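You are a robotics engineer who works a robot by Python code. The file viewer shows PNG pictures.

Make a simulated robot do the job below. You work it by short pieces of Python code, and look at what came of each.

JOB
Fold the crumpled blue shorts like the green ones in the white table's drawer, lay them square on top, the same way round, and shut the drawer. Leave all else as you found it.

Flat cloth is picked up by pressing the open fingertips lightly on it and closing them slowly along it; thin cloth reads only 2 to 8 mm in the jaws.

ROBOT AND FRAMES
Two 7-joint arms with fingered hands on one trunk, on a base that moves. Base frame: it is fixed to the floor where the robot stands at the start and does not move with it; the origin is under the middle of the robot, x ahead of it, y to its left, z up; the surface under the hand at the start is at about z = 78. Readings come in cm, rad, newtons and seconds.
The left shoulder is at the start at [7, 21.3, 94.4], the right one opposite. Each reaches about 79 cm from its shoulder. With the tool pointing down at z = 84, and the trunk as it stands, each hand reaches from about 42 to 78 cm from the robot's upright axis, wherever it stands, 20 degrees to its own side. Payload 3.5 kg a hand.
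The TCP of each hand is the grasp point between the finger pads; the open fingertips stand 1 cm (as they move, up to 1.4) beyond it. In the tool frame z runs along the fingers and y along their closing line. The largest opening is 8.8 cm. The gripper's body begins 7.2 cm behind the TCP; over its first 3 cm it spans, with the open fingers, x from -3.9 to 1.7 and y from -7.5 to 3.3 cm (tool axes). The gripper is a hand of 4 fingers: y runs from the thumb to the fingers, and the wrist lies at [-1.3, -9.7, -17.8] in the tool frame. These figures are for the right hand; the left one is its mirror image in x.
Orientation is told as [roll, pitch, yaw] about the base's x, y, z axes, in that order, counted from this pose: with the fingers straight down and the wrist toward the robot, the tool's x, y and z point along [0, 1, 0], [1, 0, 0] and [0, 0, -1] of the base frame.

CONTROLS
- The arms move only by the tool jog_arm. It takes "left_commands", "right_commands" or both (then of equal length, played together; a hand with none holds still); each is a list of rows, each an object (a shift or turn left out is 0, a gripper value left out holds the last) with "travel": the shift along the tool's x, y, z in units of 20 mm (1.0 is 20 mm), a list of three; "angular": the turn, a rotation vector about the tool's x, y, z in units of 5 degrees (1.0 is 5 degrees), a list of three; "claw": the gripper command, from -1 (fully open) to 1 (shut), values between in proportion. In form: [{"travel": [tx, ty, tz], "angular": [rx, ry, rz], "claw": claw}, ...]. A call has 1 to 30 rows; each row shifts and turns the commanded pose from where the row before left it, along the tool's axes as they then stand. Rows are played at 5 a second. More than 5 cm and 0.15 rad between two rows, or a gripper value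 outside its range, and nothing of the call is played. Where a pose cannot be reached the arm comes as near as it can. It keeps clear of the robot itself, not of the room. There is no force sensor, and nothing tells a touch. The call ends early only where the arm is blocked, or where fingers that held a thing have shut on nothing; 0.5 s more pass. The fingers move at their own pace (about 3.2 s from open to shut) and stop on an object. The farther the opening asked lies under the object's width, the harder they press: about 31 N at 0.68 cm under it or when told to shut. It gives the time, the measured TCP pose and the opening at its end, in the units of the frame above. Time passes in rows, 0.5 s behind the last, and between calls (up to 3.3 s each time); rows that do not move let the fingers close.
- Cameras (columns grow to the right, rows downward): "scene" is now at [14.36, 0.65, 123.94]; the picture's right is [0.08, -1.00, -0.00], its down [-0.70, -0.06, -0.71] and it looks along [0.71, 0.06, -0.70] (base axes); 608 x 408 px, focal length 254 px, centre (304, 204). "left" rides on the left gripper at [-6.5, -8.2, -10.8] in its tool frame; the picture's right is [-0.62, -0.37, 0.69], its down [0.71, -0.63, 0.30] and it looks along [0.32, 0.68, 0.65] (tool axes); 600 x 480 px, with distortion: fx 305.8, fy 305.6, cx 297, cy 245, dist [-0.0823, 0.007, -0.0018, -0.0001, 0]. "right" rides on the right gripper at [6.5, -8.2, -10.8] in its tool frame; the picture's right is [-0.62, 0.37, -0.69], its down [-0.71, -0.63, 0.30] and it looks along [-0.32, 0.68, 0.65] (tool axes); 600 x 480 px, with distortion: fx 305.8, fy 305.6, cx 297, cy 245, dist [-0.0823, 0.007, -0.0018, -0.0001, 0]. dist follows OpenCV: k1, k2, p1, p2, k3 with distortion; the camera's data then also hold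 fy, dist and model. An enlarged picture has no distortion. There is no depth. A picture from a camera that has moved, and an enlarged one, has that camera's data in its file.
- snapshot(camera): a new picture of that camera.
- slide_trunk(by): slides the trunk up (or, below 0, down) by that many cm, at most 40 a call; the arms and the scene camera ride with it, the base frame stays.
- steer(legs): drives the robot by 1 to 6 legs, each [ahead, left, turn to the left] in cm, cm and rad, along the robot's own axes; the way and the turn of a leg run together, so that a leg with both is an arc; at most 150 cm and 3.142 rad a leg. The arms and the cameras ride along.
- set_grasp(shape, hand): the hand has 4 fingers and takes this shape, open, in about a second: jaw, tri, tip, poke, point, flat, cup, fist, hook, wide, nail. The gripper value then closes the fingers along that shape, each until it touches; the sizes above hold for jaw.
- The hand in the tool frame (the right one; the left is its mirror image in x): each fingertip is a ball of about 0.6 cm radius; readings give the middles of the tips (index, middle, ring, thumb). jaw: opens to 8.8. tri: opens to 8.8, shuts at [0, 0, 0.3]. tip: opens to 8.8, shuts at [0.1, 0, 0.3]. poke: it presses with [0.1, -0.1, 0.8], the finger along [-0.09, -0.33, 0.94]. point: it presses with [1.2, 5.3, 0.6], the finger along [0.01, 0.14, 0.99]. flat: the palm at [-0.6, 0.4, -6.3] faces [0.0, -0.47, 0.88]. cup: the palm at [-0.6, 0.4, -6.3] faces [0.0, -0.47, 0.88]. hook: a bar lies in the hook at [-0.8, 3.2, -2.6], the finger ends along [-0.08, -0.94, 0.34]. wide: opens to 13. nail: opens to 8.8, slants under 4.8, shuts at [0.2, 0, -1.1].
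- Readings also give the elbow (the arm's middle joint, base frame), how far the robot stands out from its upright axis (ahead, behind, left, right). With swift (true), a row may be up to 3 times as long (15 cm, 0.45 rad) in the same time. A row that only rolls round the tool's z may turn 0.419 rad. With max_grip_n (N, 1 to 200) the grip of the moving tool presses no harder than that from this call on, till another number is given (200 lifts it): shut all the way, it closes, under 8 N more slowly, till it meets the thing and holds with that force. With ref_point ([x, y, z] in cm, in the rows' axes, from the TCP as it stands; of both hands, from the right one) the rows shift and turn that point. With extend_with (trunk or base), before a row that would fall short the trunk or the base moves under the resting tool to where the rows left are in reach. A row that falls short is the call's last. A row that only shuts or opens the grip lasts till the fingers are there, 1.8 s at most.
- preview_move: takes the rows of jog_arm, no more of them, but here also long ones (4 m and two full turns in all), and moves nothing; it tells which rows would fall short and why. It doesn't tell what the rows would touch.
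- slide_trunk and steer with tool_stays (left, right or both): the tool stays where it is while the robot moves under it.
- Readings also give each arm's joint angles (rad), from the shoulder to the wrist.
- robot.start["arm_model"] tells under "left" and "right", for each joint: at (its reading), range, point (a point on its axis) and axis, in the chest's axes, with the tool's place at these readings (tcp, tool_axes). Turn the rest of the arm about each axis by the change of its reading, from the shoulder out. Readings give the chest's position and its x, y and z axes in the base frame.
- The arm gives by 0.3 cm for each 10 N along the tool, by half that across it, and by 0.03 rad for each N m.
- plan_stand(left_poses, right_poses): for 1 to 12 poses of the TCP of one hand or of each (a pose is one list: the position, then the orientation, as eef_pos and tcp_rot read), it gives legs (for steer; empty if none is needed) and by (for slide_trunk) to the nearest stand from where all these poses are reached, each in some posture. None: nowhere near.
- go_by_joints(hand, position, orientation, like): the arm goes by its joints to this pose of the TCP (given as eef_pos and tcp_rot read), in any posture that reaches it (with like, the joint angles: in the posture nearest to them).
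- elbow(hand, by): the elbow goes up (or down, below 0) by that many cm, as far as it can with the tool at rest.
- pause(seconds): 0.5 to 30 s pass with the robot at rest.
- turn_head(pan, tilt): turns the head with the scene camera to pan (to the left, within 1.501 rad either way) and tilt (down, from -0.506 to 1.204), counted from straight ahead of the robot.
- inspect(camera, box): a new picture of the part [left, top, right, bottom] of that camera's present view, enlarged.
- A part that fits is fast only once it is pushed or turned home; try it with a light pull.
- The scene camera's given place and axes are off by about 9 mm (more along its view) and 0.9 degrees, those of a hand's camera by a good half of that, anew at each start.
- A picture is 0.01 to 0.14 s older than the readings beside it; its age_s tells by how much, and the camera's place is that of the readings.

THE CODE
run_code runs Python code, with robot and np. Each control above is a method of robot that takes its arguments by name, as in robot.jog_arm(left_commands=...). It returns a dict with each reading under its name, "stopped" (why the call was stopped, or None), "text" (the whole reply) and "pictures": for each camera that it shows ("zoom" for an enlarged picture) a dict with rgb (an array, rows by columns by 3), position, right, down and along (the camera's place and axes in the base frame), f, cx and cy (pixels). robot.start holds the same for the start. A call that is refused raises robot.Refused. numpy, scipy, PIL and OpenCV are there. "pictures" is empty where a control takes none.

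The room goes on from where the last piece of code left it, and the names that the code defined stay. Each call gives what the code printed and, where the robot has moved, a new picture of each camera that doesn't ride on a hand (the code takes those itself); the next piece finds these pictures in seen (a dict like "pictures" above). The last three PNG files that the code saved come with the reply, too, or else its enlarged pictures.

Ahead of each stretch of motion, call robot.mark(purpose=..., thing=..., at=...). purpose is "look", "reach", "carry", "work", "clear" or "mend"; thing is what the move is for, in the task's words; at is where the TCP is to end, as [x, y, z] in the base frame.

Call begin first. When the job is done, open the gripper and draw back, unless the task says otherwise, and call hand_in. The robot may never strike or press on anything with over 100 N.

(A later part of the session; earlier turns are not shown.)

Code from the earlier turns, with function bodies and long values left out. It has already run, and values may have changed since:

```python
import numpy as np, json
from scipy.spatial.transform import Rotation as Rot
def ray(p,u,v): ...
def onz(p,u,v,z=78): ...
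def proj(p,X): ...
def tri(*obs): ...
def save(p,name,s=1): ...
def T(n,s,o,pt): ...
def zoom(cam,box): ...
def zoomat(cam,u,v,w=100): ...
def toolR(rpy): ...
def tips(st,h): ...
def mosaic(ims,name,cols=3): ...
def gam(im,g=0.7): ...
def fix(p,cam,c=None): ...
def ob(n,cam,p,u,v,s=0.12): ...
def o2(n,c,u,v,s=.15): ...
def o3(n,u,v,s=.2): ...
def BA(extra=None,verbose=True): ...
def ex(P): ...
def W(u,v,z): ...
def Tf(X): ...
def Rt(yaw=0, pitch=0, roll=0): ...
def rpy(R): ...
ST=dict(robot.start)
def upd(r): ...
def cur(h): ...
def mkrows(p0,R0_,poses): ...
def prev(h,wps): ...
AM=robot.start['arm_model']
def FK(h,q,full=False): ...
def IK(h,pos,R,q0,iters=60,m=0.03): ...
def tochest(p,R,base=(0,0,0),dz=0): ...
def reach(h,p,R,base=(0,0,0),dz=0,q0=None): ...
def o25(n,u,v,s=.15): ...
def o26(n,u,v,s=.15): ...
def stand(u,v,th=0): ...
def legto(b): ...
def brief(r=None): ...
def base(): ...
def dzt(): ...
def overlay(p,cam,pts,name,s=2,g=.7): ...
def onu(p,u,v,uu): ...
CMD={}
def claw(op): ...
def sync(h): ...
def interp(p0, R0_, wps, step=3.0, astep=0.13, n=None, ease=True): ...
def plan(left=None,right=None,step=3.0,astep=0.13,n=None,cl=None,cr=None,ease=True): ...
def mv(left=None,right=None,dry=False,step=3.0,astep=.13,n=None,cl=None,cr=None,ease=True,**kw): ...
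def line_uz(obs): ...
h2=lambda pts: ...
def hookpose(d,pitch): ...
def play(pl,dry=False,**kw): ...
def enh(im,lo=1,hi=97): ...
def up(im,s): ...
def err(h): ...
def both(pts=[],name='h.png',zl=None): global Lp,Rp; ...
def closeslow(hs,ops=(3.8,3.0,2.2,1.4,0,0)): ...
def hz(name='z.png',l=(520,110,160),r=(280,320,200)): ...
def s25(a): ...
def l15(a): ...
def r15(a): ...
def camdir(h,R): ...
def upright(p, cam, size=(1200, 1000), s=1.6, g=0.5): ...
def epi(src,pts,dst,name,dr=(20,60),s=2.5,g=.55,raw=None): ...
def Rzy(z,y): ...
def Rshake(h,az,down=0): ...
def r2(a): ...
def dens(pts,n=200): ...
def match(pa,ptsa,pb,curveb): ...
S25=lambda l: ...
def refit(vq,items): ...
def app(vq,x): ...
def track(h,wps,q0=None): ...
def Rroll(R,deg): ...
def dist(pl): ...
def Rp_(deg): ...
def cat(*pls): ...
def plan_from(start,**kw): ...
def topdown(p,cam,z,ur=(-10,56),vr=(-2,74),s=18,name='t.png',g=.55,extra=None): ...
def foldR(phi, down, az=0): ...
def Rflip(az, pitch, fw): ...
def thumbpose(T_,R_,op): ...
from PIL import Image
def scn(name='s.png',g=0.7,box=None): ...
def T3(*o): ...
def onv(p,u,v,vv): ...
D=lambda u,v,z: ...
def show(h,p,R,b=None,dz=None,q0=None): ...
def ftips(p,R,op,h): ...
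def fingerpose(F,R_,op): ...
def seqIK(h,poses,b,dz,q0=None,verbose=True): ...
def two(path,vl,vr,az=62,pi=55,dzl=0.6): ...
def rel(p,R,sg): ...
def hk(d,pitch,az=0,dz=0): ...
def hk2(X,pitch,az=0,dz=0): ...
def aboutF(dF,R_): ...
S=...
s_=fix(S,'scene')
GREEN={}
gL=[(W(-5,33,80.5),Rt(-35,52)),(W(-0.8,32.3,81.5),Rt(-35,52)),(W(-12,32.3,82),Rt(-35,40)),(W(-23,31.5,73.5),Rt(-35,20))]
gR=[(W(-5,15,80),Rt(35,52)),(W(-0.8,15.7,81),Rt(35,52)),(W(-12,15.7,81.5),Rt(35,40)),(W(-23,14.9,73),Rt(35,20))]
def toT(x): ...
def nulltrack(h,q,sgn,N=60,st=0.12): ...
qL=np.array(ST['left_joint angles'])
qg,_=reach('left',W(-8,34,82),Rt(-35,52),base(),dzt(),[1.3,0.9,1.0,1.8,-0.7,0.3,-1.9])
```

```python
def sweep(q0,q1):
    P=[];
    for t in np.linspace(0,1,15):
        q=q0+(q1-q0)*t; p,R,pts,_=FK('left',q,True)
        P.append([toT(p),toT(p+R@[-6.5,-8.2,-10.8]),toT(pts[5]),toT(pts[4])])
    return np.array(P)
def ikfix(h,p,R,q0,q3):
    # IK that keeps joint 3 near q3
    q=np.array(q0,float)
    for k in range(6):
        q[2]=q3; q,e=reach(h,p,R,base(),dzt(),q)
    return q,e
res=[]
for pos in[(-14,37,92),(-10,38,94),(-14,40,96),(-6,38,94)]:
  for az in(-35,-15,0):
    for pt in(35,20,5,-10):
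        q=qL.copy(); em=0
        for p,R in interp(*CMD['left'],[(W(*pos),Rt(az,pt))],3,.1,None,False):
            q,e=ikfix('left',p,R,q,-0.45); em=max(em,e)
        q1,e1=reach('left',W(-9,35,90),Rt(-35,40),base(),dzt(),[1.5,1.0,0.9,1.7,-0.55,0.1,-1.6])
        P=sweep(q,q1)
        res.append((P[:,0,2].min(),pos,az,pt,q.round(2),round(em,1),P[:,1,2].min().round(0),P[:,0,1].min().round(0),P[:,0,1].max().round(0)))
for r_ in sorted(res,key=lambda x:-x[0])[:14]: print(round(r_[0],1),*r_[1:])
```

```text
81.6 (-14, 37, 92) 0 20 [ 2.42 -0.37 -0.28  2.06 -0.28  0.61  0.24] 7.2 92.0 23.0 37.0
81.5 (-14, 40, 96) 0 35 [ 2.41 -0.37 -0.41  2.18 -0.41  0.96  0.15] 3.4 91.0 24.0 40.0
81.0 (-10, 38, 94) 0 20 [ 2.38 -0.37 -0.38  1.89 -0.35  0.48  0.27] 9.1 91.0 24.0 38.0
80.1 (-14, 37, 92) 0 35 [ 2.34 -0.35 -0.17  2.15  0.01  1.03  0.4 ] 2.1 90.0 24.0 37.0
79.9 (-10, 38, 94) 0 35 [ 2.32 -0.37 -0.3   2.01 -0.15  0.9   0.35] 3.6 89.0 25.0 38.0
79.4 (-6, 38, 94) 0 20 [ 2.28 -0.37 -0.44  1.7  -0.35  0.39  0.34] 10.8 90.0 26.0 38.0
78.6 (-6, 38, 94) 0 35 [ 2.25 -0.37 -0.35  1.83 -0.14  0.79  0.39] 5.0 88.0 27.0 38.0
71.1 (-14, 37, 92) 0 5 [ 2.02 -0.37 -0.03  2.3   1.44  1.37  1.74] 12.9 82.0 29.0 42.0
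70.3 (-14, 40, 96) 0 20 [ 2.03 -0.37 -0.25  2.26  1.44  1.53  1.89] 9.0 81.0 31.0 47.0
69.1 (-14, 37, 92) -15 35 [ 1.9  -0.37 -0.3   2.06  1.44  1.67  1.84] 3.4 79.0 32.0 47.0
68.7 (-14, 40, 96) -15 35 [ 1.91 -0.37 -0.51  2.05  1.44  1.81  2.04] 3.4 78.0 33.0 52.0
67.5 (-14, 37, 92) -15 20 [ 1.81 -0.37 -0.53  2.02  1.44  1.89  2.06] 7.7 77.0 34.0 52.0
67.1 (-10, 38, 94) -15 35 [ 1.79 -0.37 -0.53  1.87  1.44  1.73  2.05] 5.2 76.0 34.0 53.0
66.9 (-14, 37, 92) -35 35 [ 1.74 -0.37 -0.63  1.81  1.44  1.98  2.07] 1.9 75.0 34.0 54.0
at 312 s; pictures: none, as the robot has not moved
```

```python
for pos,az,pt in[((-10,35,85),0,45),((-10,35,85),10,45),((-7,34,84),0,45),((-7,34,84),-10,45),((-7,34,84),5,52),((-7,34,86),0,35)]:
    q=qL.copy(); em=0
    for p,R in interp(*CMD['left'],[(W(*pos),Rt(az,pt))],2,.05,None,False): q,e=reach('left',p,R,base(),dzt(),q); em=max(em,e)
    print(pos,az,pt,'start',q.round(2),round(em,1))
    for x in nulltrack('left',q,1,36)[::6]: print('    ',x[0].round(2),x[1].round(0))
    print(mv(left=[(W(*pos),Rt(az,pt))],dry=True))
```

```text
(-10, 35, 85) 0 45 start [ 1.97 -0.07  0.14  1.85  0.48  1.29  0.38] 0.6
     [ 1.98 -0.04  0.15  1.86  0.41  1.29  0.29] [-36.  37. 119.]
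     [ 1.98  0.11  0.16  1.87 -0.05  1.31 -0.24] [-36.  42. 119.]
     [ 1.92  0.26  0.19  1.85 -0.5   1.28 -0.77] [-36.  46. 117.]
     [ 1.77  0.46  0.37  1.82 -0.83  1.2  -1.32] [-37.  51. 113.]
     [ 1.51  0.68  0.76  1.81 -0.93  1.05 -1.77] [-40.  56. 106.]
     [ 1.15  0.79  1.26  1.81 -0.87  0.92 -2.09] [-44.  58. 100.]
every row is in reach
(-10, 35, 85) 10 45 start [ 1.87 -0.34  0.11  1.75  1.16  0.99  1.16] 0.1
     [ 1.87 -0.28  0.18  1.75  1.18  1.03  1.1 ] [-36.  30. 116.]
     [1.83 0.08 0.53 1.75 1.18 1.26 0.65] [-35.  40. 115.]
     [1.8  0.3  0.67 1.8  0.83 1.38 0.11] [-36.  46. 114.]
     [ 1.8   0.41  0.65  1.84  0.33  1.41 -0.39] [-36.  49. 114.]
     [ 1.77  0.46  0.59  1.84 -0.2   1.41 -0.87] [-37.  51. 113.]
     [ 1.67  0.49  0.58  1.81 -0.71  1.39 -1.36] [-37.  51. 110.]
every row is in reach
(-7, 34, 84) 0 45 start [1.92 0.02 0.17 1.71 0.19 1.22 0.02] 1.2
     [ 1.92  0.05  0.19  1.72  0.13  1.22 -0.07] [-35.  40. 117.]
     [ 1.86  0.25  0.29  1.71 -0.27  1.21 -0.62] [-36.  45. 116.]
     [ 1.72  0.45  0.49  1.69 -0.6   1.14 -1.17] [-37.  51. 111.]
     [ 1.46  0.63  0.87  1.67 -0.75  1.01 -1.64] [-39.  55. 105.]
     [ 1.12  0.72  1.35  1.67 -0.74  0.87 -2.01] [-43.  56.  99.]
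     [ 0.76  0.68  1.87  1.68 -0.66  0.74 -2.32] [-46.  55.  93.]
left hand would fall short: row 3, 4, 5, 6 (row 3: joint 2 at its end (1 is at the shoulder); short by 0.7 cm and 0.052 rad; another posture of the arm reaches the last pose; with extend_with the robot looks for a place from which the rows are in reach)
(-7, 34, 84) -10 45 start [ 1.9  -0.22 -0.25  1.7  -0.27  1.22  0.04] 2.0
     [ 1.91 -0.18 -0.23  1.69 -0.34  1.22 -0.05] [-36.  34. 117.]
     [ 1.89  0.07 -0.07  1.66 -0.66  1.13 -0.61] [-35.  41. 116.]
     [ 1.79  0.38  0.25  1.65 -0.78  0.97 -1.12] [-36.  49. 113.]
     [ 1.57  0.65  0.7   1.65 -0.73  0.8  -1.52] [-39.  55. 108.]
     [ 1.24  0.79  1.21  1.67 -0.62  0.67 -1.82] [-43.  58. 102.]
     [ 0.88  0.8   1.75  1.68 -0.47  0.58 -2.08] [-46.  58.  96.]
left hand would fall short: row 3, 4, 5 (row 3: joint 2 at its end (1 is at the shoulder); short by 1.4 cm and 0.087 rad; another posture of the arm reaches the last pose; with extend_with the robot looks for a place from which the rows are in reach)
(-7, 34, 84) 5 52 start [ 1.71 -0.37 -0.01  1.54  1.16  1.08  1.19] 0.0
     [ 1.73 -0.32  0.05  1.55  1.16  1.12  1.12] [-36.  30. 112.]
     [ 1.77 -0.05  0.33  1.59  0.94  1.32  0.61] [-35.  37. 113.]
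     [1.8  0.1  0.38 1.65 0.49 1.4  0.09] [-35.  41. 114.]
     [ 1.8   0.18  0.34  1.67 -0.03  1.41 -0.4 ] [-35.  43. 114.]
     [ 1.74  0.25  0.32  1.65 -0.54  1.39 -0.89] [-35.  45. 112.]
     [ 1.61  0.35  0.43  1.58 -0.97  1.31 -1.41] [-36.  48. 108.]
every row is in reach
(-7, 34, 86) 0 35 start [ 2.08 -0.03  0.14  1.76  0.2   0.94  0.09] 2.5
     [2.07 0.04 0.19 1.76 0.19 0.94 0.  ] [-37.  40. 122.]
     [ 1.96  0.38  0.5   1.77  0.11  0.98 -0.53] [-37.  49. 118.]
     [ 1.73  0.64  0.86  1.77  0.    0.99 -1.02] [-39.  55. 112.]
     [ 1.39  0.78  1.3   1.77 -0.09  0.98 -1.46] [-41.  58. 105.]
     [ 1.02  0.78  1.77  1.77 -0.16  0.96 -1.85] [-44.  58.  98.]
     [ 0.68  0.64  2.23  1.76 -0.21  0.93 -2.26] [-47.  55.  92.]
left hand would fall short: row 3, 4, 5, 6, 7 (row 3: joint 2 at its end (1 is at the shoulder); short by 1.3 cm and 0.105 rad; another posture of the arm reaches the last pose; with extend_with the robot looks for a place from which the rows are in reach)
at 312 s; pictures: scene
```

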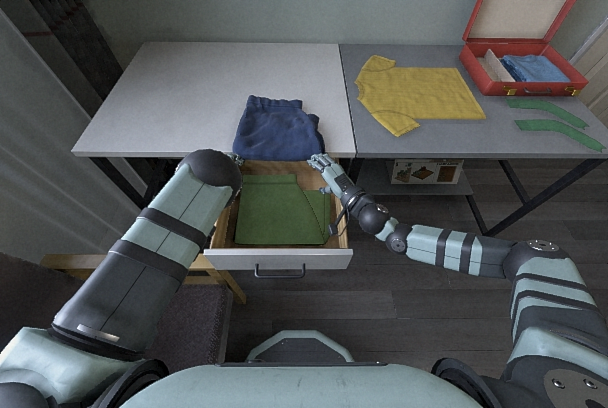

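```python
robot.mark(purpose='reach',thing='folded blue shorts',at=list(map(float,W(-1,32,80))))
mv(left=[(W(-10,35,85),Rt(0,45))],step=2.0,astep=0.12); brief(); print(Tf(np.array(ST['left_elbow'])))
```

```text
left [-9.93 35.06 85.03] rot [  0.1 -45.2   0.2] open 8.06 q [ 1.94 -0.2   0.09  1.84  0.81  1.26  0.8 ]
right [-14.13  13.06  82.62] rot [ -0.2 -50.2  35.1] open 7.52 q [ 0.97  0.75  1.44  1.76 -0.6   0.28 -2.11]
base [-70.81  17.64] -0.0 chest z 110.08 t 313.8 stopped None
[-35.89  32.78 117.69]
at 314 s; pictures: scene
```

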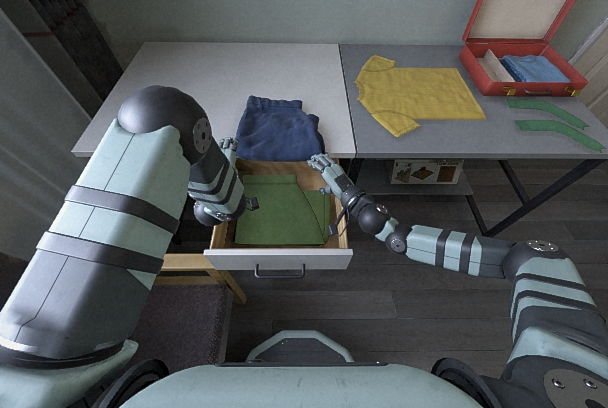

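```python
r=upd(robot.elbow(hand='left',by=-13)); print(r['text'][:400]); brief(); print(Tf(np.array(ST['left_elbow'])))
```

```text
clock: 318.6
left_eef_pos: [42.85, 5.39, 85.03]
left_tcp_rot: [0.004, -0.789, -0.127]
left_opening: 8.06
left_shape: jaw
left_fingertips: [[-0.43, 4.98, 0.28], [0.9, 4.99, 0.41], [2.32, 5.02, 0.05], [-0.1, -4.91, 0.13]]
left_joint angles: [1.731, 0.504, 0.415, 1.829, -0.942, 1.187, -1.478]
left_elbow: [17.81, 25.8, 111.6]
left hand out of reach, approached as far as the arm can: row 1
right_eef_po
left [-9.93 35.14 85.03] rot [  0.2 -45.2   0.2] open 8.06 q [ 1.73  0.5   0.41  1.83 -0.94  1.19 -1.48]
right [-14.12  13.14  82.62] rot [ -0.2 -50.1  35.1] open 7.52 q [ 0.97  0.76  1.44  1.77 -0.59  0.28 -2.11]
base [-70.81  17.64] -0.0 chest z 109.93 t 318.6 stopped None
[-37.4   52.14 111.6 ]
at 319 s; pictures: scene
```

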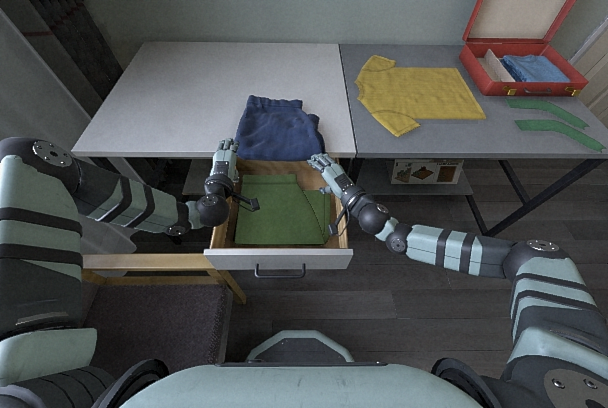

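```python
RGL=Rt(-35,53);RGR=Rt(35,53)
preL=thumbpose(W(-5.5,35,76.9),RGL,7.6); preR=thumbpose(W(-5.5,12.8,76.2),RGR,7.6)
for h,x in(('left',preL),('right',preR)): show(h,x[0],x[1])
print(mv(left=[preL[:2]]+gL[1:],right=[preR[:2]]+gR[1:],dry=True))
mv(left=[preL[:2]],right=[preR[:2]],step=2.5,cl=claw(7.6),cr=claw(7.6)); brief()
print(Tf(tips(ST,'left')),Tf(tips(ST,'right')))
ZL=zoom('left',[200,150,520,450]); ZR=zoom('right',[80,150,400,450])
edge=[W(0,v,z) for v in range(8,42,2) for z in(77.75,75)]
overlay(ZL,'left',edge,'a.png',2,0.7); overlay(ZR,'right',edge,'b.png',2,0.6)
S=scn(box=[200,100,360,210])
```

```text
left [-3.5 33.6 80.6] q [ 1.38  0.41  0.34  0.89 -1.11  0.31 -1.06] e 0.01 wrist [-19.2  46.2  83.6] cam [-18.4  36.1  80.6] y [ 0.49 -0.35  0.8 ]
right [-3.5 14.2 79.9] q [ 0.99  0.44  1.5   1.1  -0.52 -0.02 -1.88] e 0.03 wrist [-19.2   1.6  82.9] cam [-18.4  11.7  79.9] y [0.49 0.35 0.8 ]
every row is in reach
left [-3.52 33.72 80.7 ] rot [  0.4 -52.9 -35. ] open 7.54 q [ 1.42  0.41  0.29  0.95 -1.13  0.35 -1.08]
right [-3.64 14.29 80.06] rot [ -0.1 -52.9  35.2] open 7.6 q [ 1.01  0.46  1.46  1.15 -0.55  0.01 -1.88]
base [-70.81  17.64] -0.0 chest z 109.94 t 323.4 stopped None
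[[-1.45 31.62 84.  ]
 [-0.62 32.81 83.98]
 [-0.01 34.1  84.3 ]
 [-5.6  35.12 77.01]] [[-1.51 16.42 83.38]
 [-0.68 15.3  83.42]
 [-0.03 14.02 83.48]
 [-5.58 12.91 76.43]]
at 323 s; pictures: scene, a.png, b.png, s.png
```

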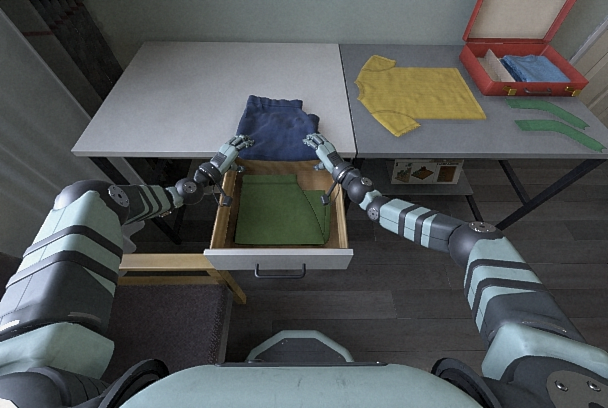

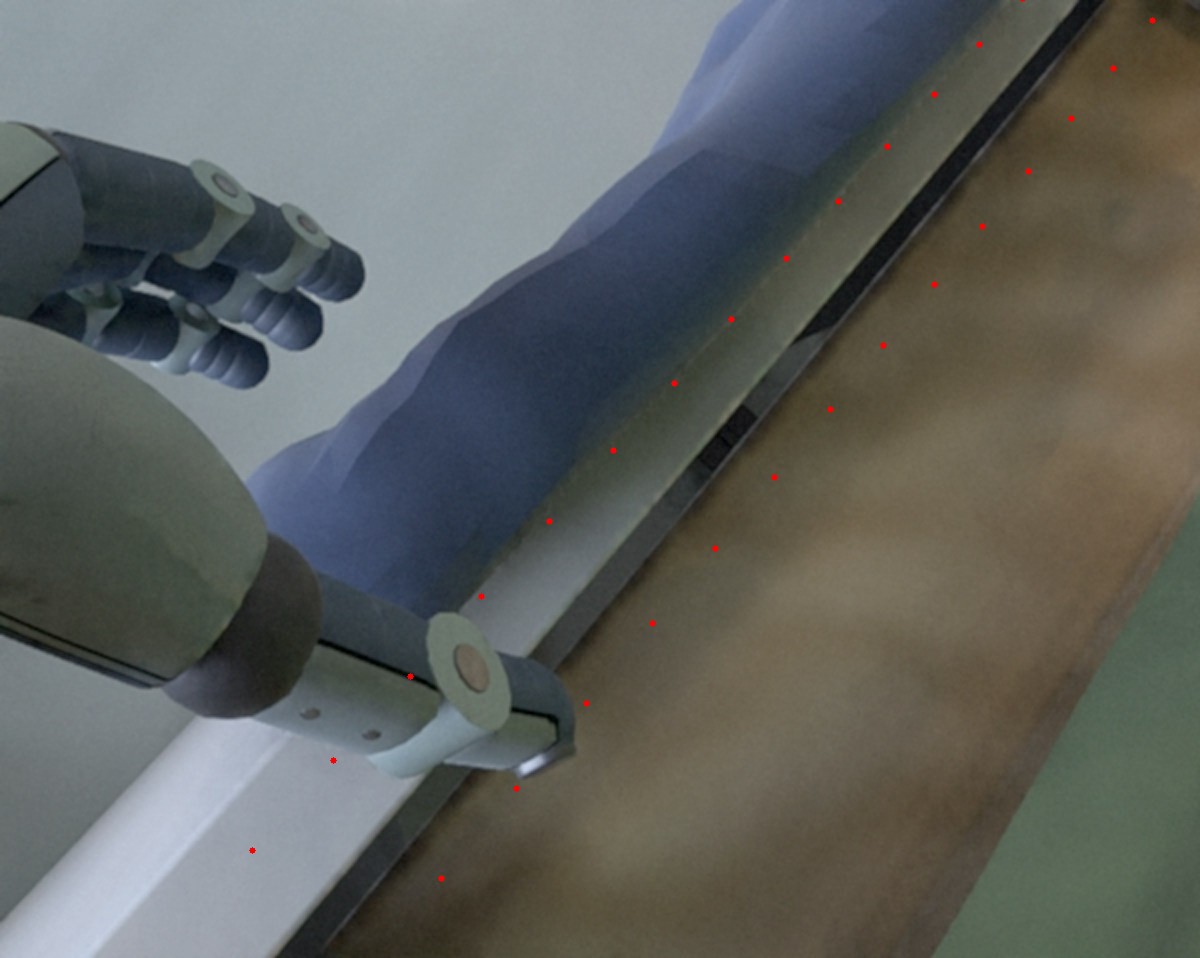

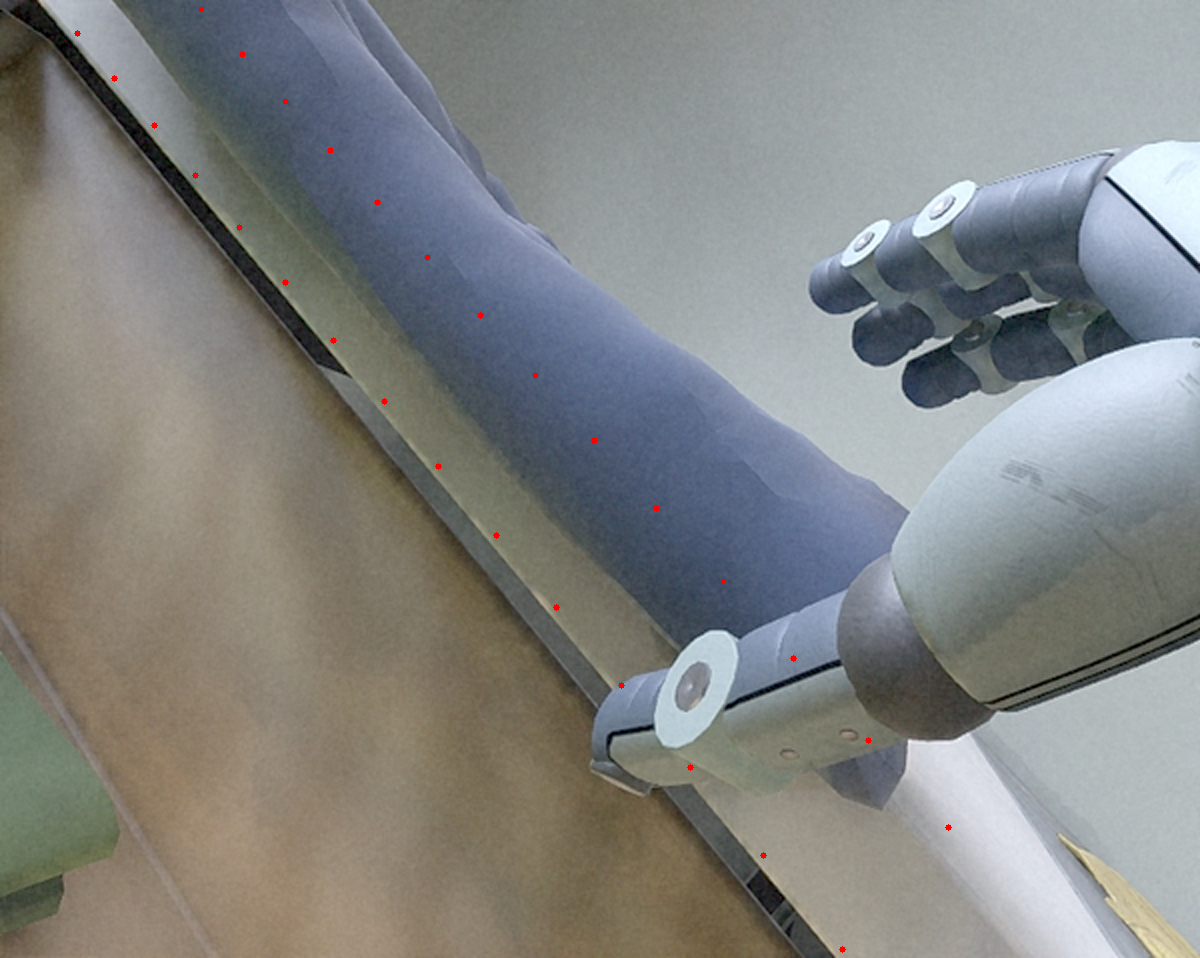

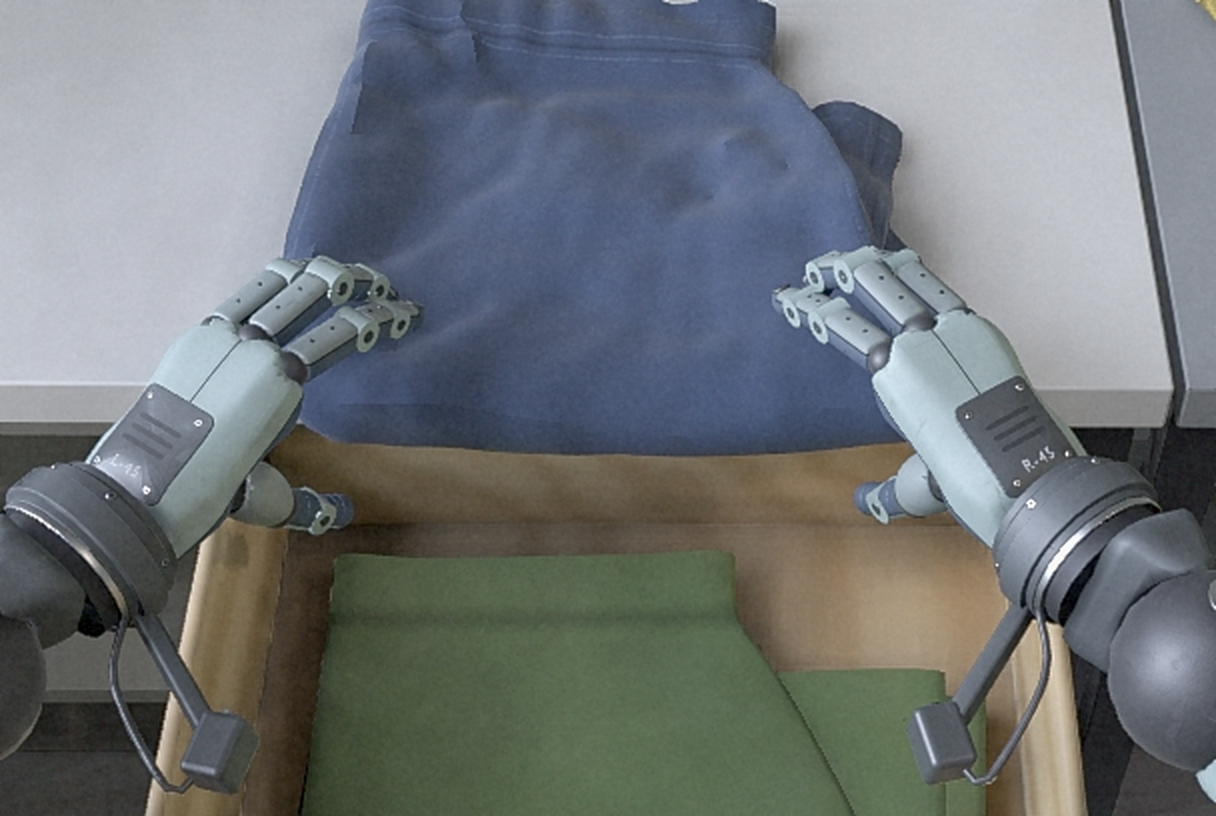

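```python
s_=fix(S,'scene');zl=fix(ZL,'left');zr=fix(ZR,'right')
print('edge',Tf(onz(s_,100/2,384/2,77.75)),Tf(onz(s_,1100/2,388/2,77.75)))
for px in[(340,441),(420,446),(640,456),(820,448),(890,441)]: print('nose',Tf(onz(s_,px[0]/2,px[1]/2,78.3)).round(1))
print('thumb L',Tf(onz(s_,340/2,510/2,76.3)),'thumb R',Tf(onz(s_,868/2,497/2,77.0)))
print('L top edge',Tf(onu(zl,180/2,852/2,0)),Tf(onu(zl,265/2,755/2,0)),'bottom',Tf(onu(zl,340/2,868/2,0)),Tf(onu(zl,640/2,525/2,0)))
print('R top edge',Tf(onu(zr,930/2,860/2,0)),Tf(onu(zr,985/2,925/2,0)),'bottom',Tf(onu(zr,750/2,858/2,0)),Tf(onu(zr,520/2,575/2,0)))
print('L cloth top',Tf(onu(zl,410/2,355/2,-1)),'R cloth top',Tf(onu(zr,790/2,425/2,-0.5)),'R under',Tf(onu(zr,620/2,590/2,-1)),'L under',Tf(onu(zl,480/2,570/2,-1)))
```

```text
edge [-0.23 45.82 77.75] [-0.09  2.95 77.75]
nose [-3.9 35.  78.3]
nose [-4.2 31.7 78.3]
nose [-4.6 22.6 78.3]
nose [-4.1 15.1 78.3]
nose [-3.7 12.2 78.3]
thumb L [-5.94 35.17 76.3 ] thumb R [-5.67 13.09 77.  ]
L top edge [ 0.   40.9  78.63] [ 0.   38.81 78.69] bottom [-0.   39.13 76.41] [ 0.   30.75 76.37]
R top edge [-0.    7.86 77.14] [-0.    6.52 77.1 ] bottom [-0.   10.12 74.79] [-0.   17.   74.86]
L cloth top [-1.   31.81 81.97] R cloth top [-0.5  15.14 80.86] R under [-1.   15.14 76.35] L under [-1.   33.78 78.22]
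at 323 s; pictures: none, as the robot has not moved
```

```python
TL,TR=78.65,77.1
prof=[(-4.4,0.5,-1.6,7.6),(-2.7,1.4,-1.65,7.6),(-1.35,2.1,-1.6,7.6),(-1.25,2.2,-0.2,7.0),(-0.7,2.3,1.0,6.0),(-0.3,2.4,1.4,4.8),(-0.2,2.4,1.5,3.7),(-0.1,2.4,1.5,2.6)]
sl=[thumbpose(W(u,35-dv,TL+dz),RGL,op) for u,dv,dz,op in prof]; sr=[thumbpose(W(u,12.8+dv,TR+dz),RGR,op) for u,dv,dz,op in prof]
pl={'left':sl,'right':sr}
print(play(pl,dry=True))
play(pl,max_grip_n=15); brief()
ZL=zoom('left',[200,150,520,450]); ZR=zoom('right',[80,150,400,450])
Image.fromarray(np.hstack([gam(ZL['rgb'],.7),gam(ZR['rgb'],.6)])).resize((1800,718)).save('a.png')
S=scn(box=[200,80,360,190])
```

```text
every row is in reach
left [ 0.69 32.19 81.96] rot [  0.5 -53.1 -35.1] open 2.56 q [ 1.35  0.33  0.36  0.68 -1.    0.28 -0.9 ]
right [ 0.56 15.84 80.53] rot [ -0.1 -52.9  35.2] open 1.89 q [ 1.05  0.29  1.48  0.84 -0.5  -0.09 -1.78]
base [-70.81  17.64] -0.0 chest z 109.94 t 326.2 stopped None
at 326 s; pictures: scene, a.png, s.png
```

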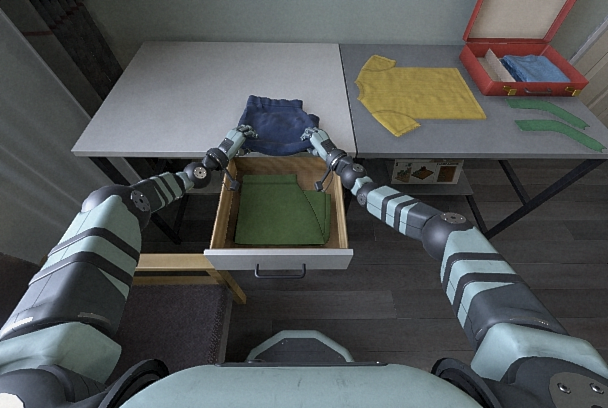

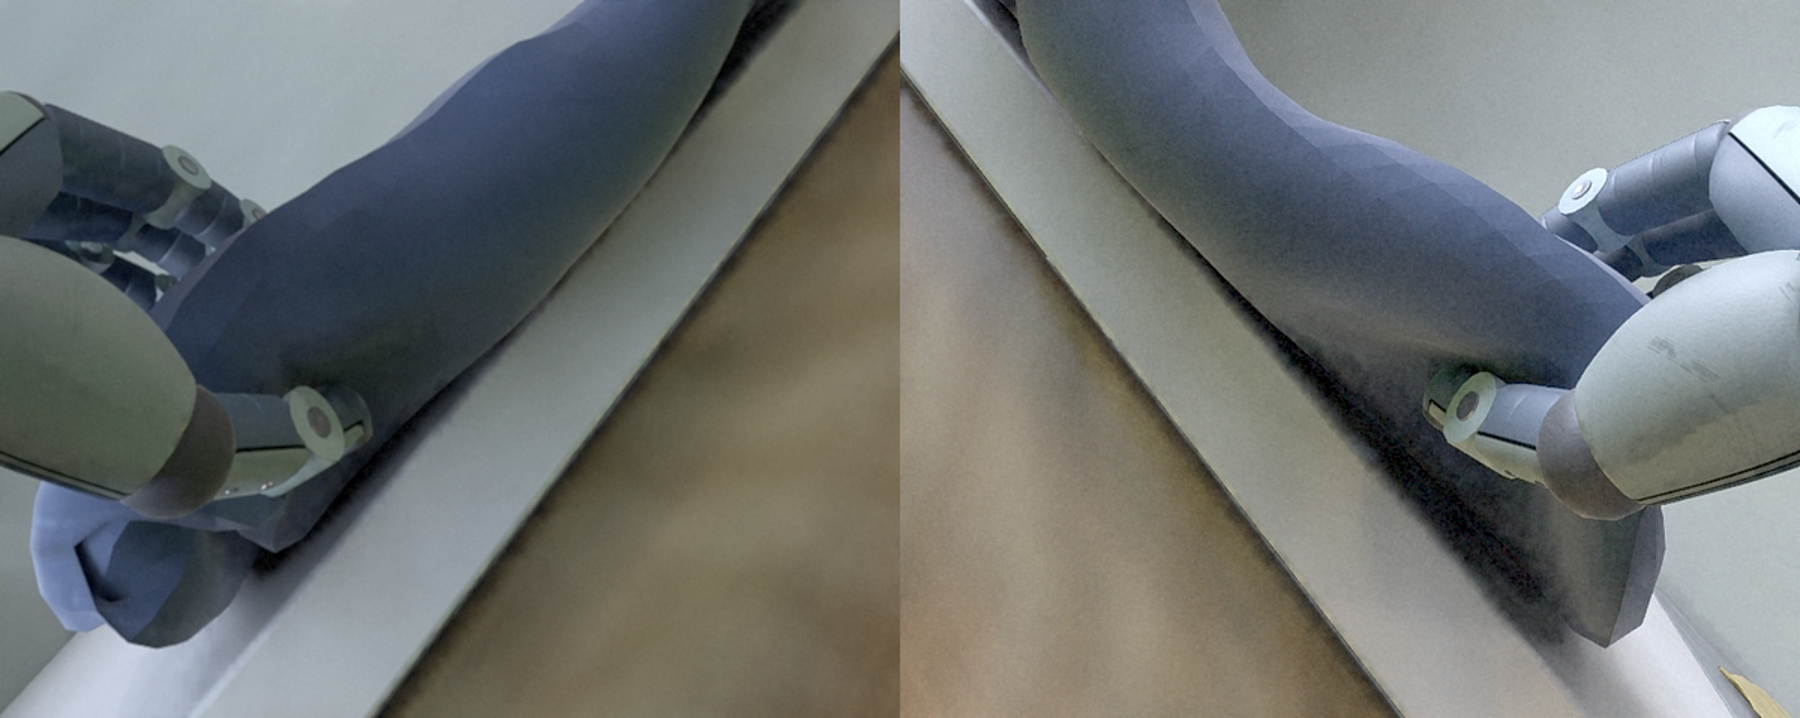

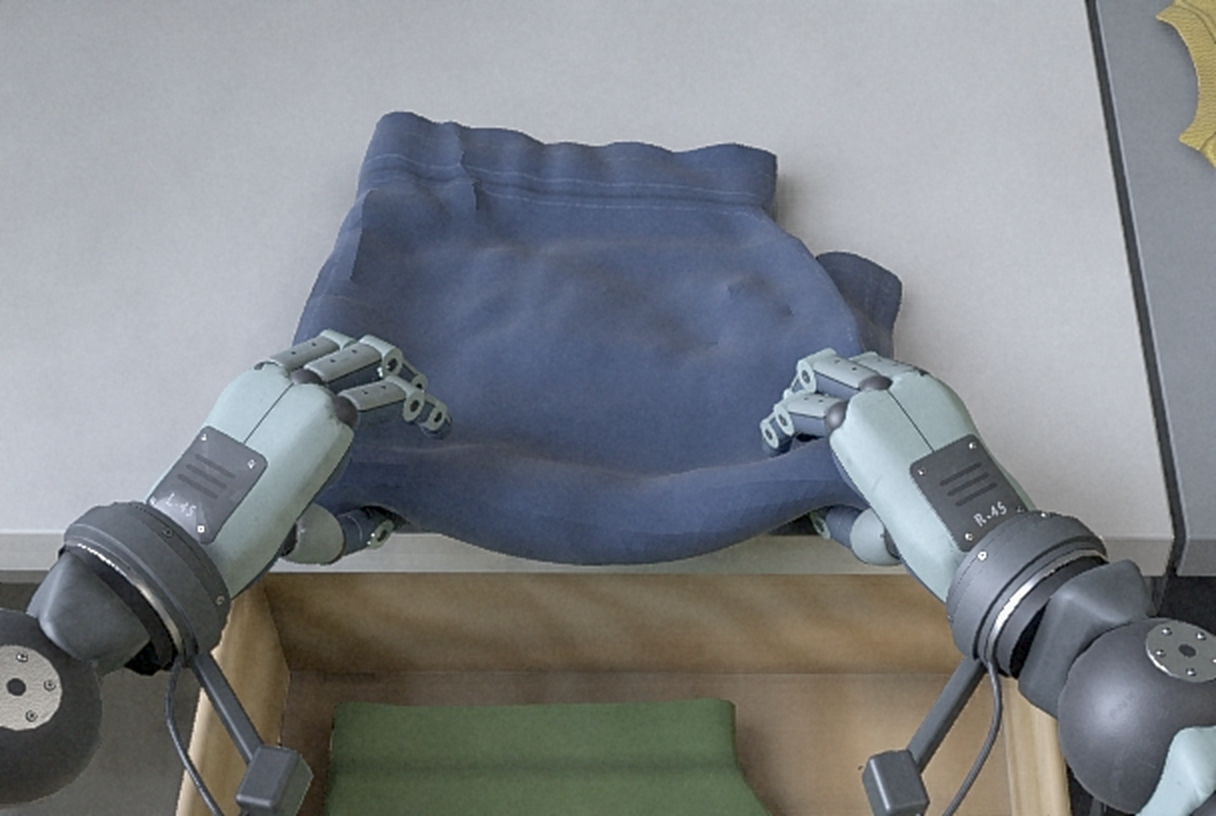

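```python
pL,_=CMD['left'];pR,_=CMD['right']
play({'left':[(pL+D(-0.1,0.1,-0.1),RGL,claw(1.5)),(pL+D(-0.2,0.2,-0.2),RGL,1.0),(pL+D(-0.2,0.2,-0.2),RGL,1.0)],'right':[(pR+D(-0.1,-0.1,-0.1),RGR,claw(1.3)),(pR+D(-0.2,-0.2,-0.2),RGR,1.0),(pR+D(-0.2,-0.2,-0.2),RGR,1.0)]},max_grip_n=15); brief()
def carry(pts):
    L=[(W(u-du,vl,z+0.85),Rt(-35,p)) for u,z,p,vl,vr,du in pts]; R_=[(W(u,vr,z-0.65),Rt(35,p)) for u,z,p,vl,vr,du in pts]
    return dict(left=L,right=R_)
c=carry([(-5,80.8,54,32.4,15.2,0.1),(-12,79.5,50,32.1,14.7,0.3),(-17.5,77.6,41,31.8,14.4,0.5)])
c2=carry([(-22.6,75.6,32,31.6,14.2,0.6)])
print(mv(left=c['left']+c2['left'],right=c['right']+c2['right'],dry=True))
robot.mark(purpose='carry',thing='folded blue shorts, onto the green ones',at=list(map(float,W(-22,31.6,73.5))))
mv(**c,step=1.8); brief()
both(); S=scn(box=[190,90,390,270])
```

```text
left [ 0.41 32.4  81.73] rot [  0.4 -53.1 -35.1] open 0.0 q [ 1.35  0.34  0.36  0.68 -1.01  0.28 -0.91]
right [ 0.36 15.65 80.35] rot [ -0.1 -52.9  35.3] open 0.84 q [ 1.02  0.3   1.54  0.86 -0.47 -0.12 -1.84]
base [-70.81  17.64] -0.0 chest z 110.04 t 327.6 stopped None
every row is in reach
left [-18.08  31.69  78.52] rot [ -0.1 -41.5 -35. ] open 0.0 q [ 1.62  0.54  0.15  1.77 -1.24  0.47 -1.64]
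right [-17.71  14.7   77.11] rot [  0.  -41.4  35.3] open 0.63 q [ 0.94  0.72  1.36  1.78 -0.57  0.39 -2.12]
base [-70.81  17.64] -0.0 chest z 110.12 t 331.0 stopped None
at 332 s; pictures: scene, h.png, s.png
```

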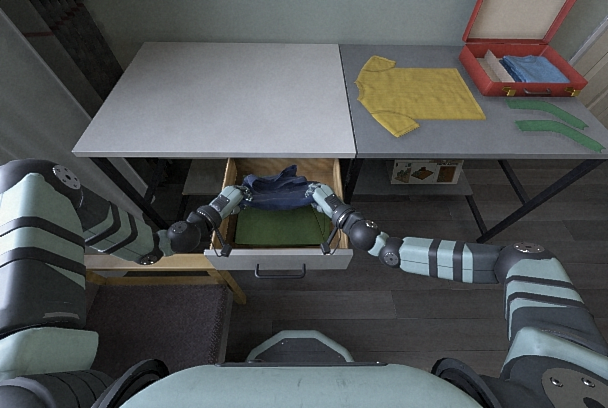

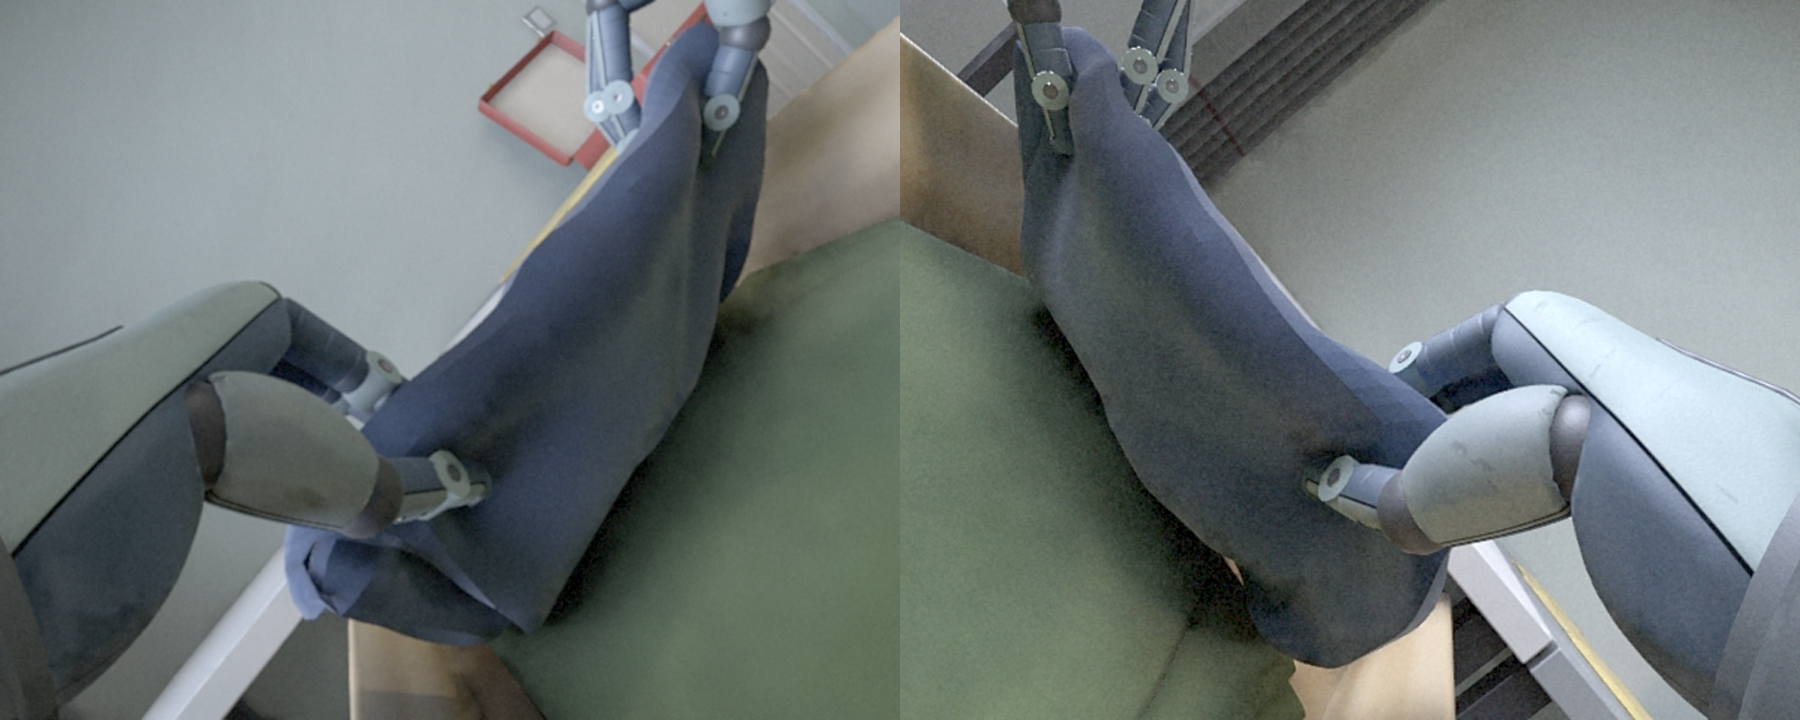

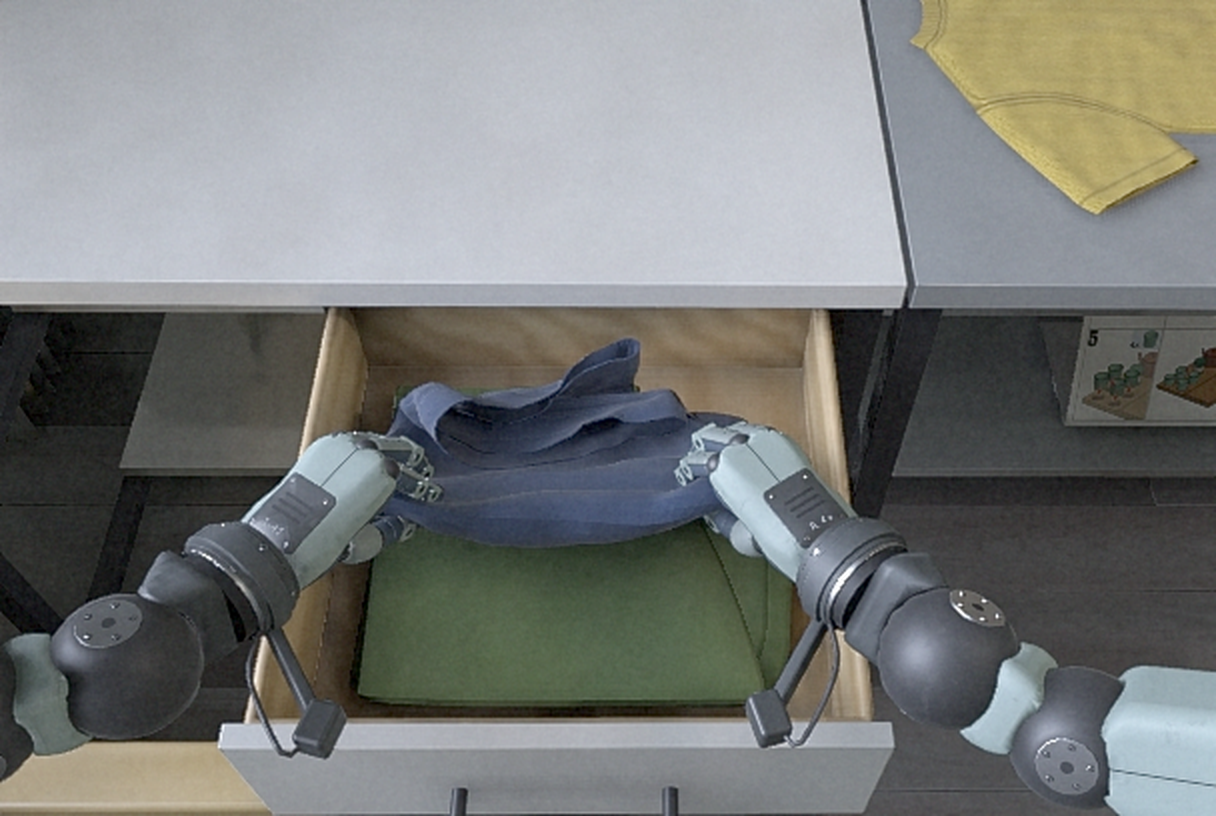

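```python
Z2=scn('s.png',0.55,box=[235,155,335,222])
ZL=zoom('left',[170,100,520,450]); Image.fromarray(gam(ZL['rgb'],.55)).resize((1200,958)).save('a.png')
ZR=zoom('right',[60,100,420,460]); Image.fromarray(gam(ZR['rgb'],0.5)).resize((1200,958),Image.LANCZOS).save('b.png')
```

```text
at 332 s; pictures: s.png, a.png, b.png
```

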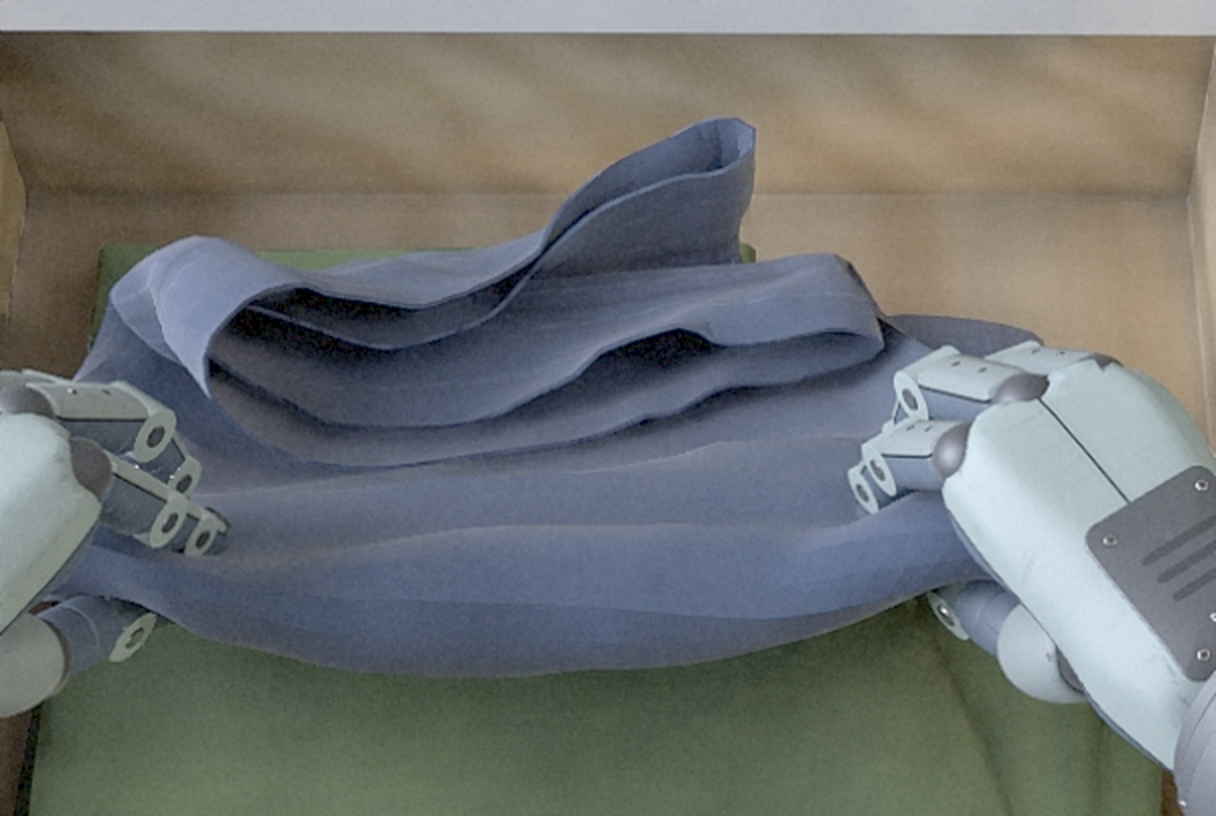

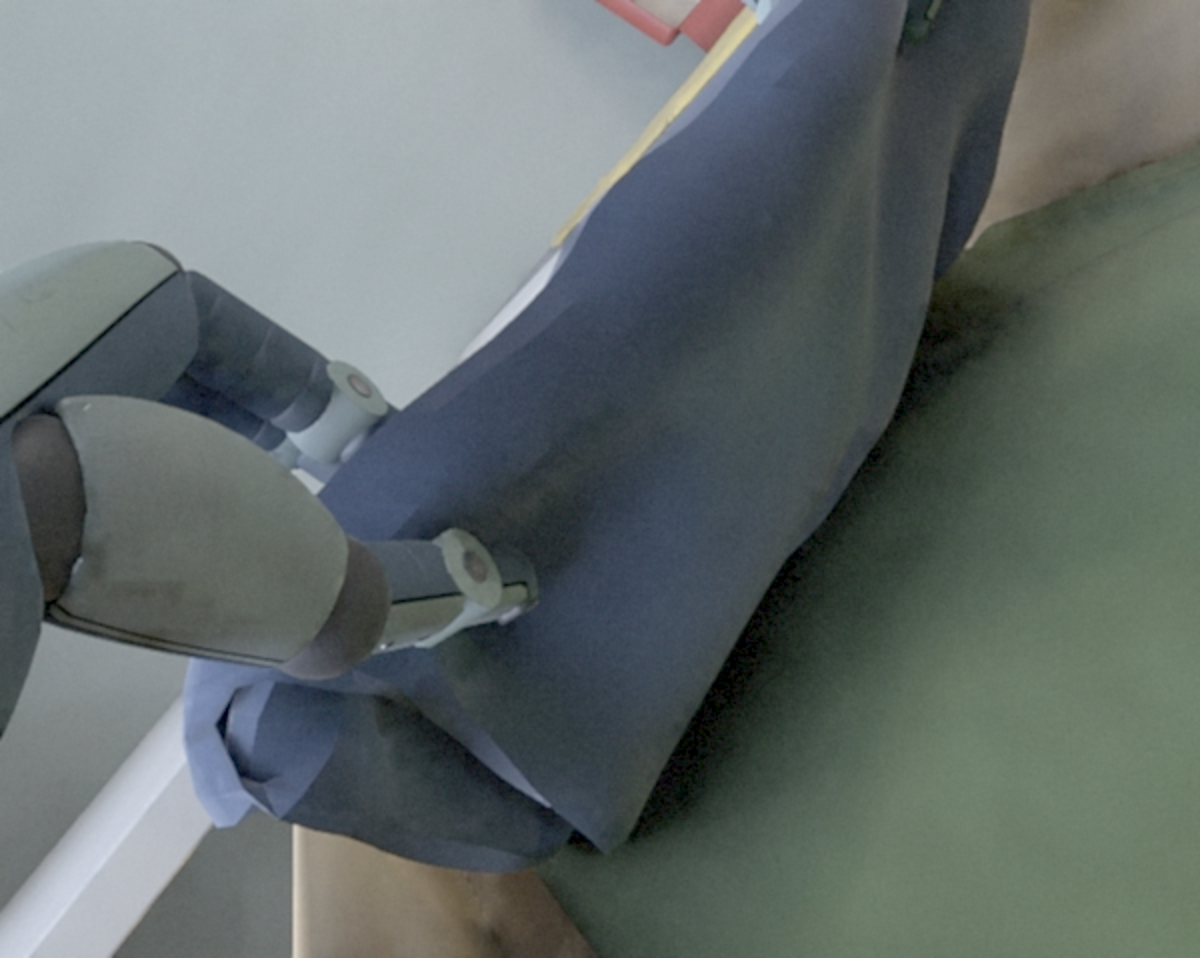

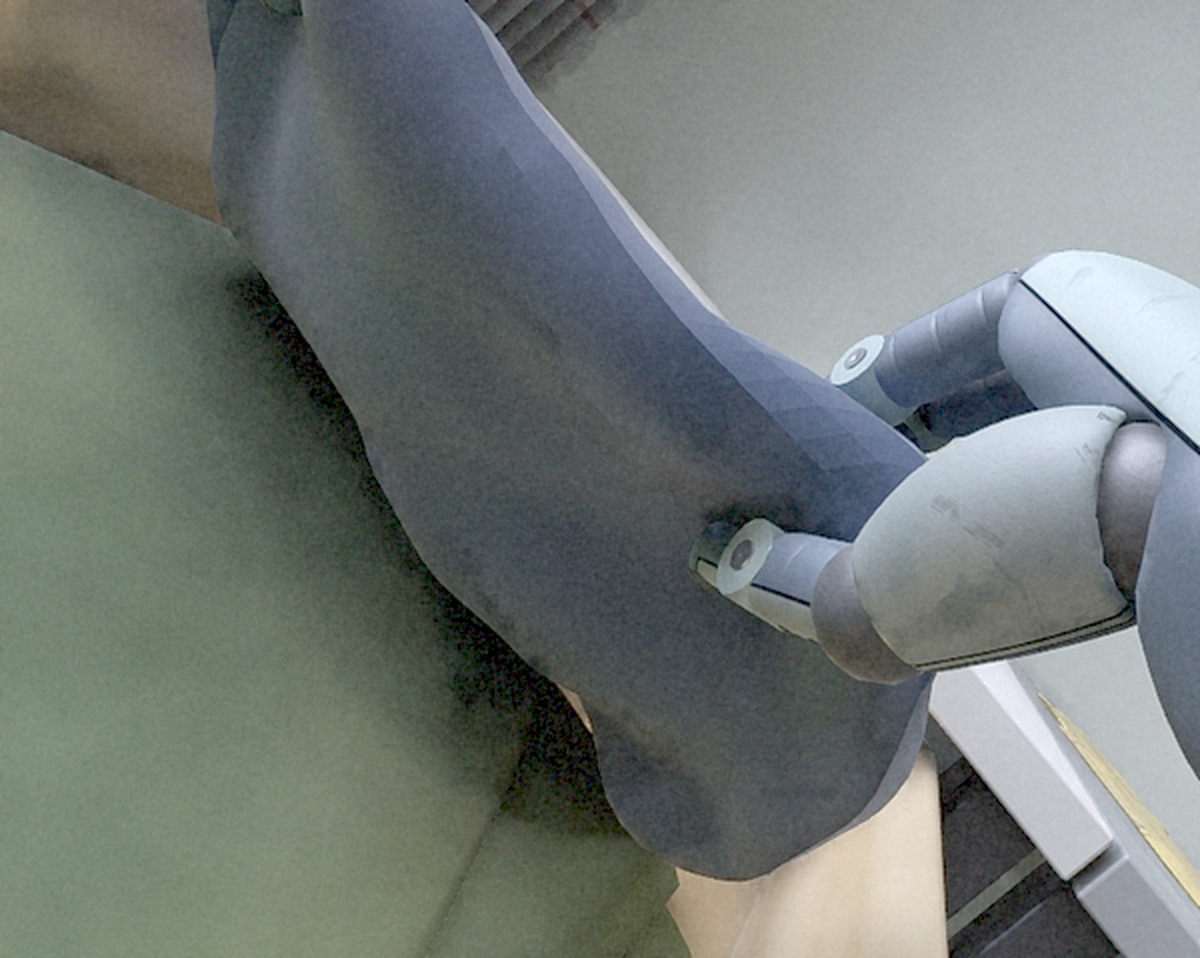

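```python
zl=fix(ZL,'left');zr=fix(ZR,'right');z2=fix(Z2,'scene')
print('leg L',Tf(onz(zl,605/2,850/2,68.5)),'leg R',Tf(onz(zr,720/2,880/2,66.5)))
c2=carry([(-20.3,75.4,34,31.7,14.3,0.5),(-21.9,73.0,28,31.7,14.2,0.5)])
print(mv(**c2,dry=True))
mv(**c2,step=1.5); brief(); print(err('left'),err('right'))
both(); S=scn(box=[200,140,370,270])
```

```text
leg L [-10.31  35.05  68.5 ] leg R [-5.35  7.69 66.5 ]
every row is in reach
left [-22.4   31.41  74.04] rot [ -0.2 -28.6 -34.9] open 0.0 q [ 1.66  0.49  0.1   1.89 -1.07  0.56 -1.59]
right [-22.19  14.52  72.59] rot [ -0.2 -28.4  35.2] open 0.61 q [ 0.94  0.73  1.33  1.88 -0.4   0.57 -2.08]
base [-70.81  17.64] -0.0 chest z 110.07 t 333.9 stopped None
[-0.   -0.29  0.19] [-0.29  0.32  0.24]
at 334 s; pictures: scene, h.png, s.png
```

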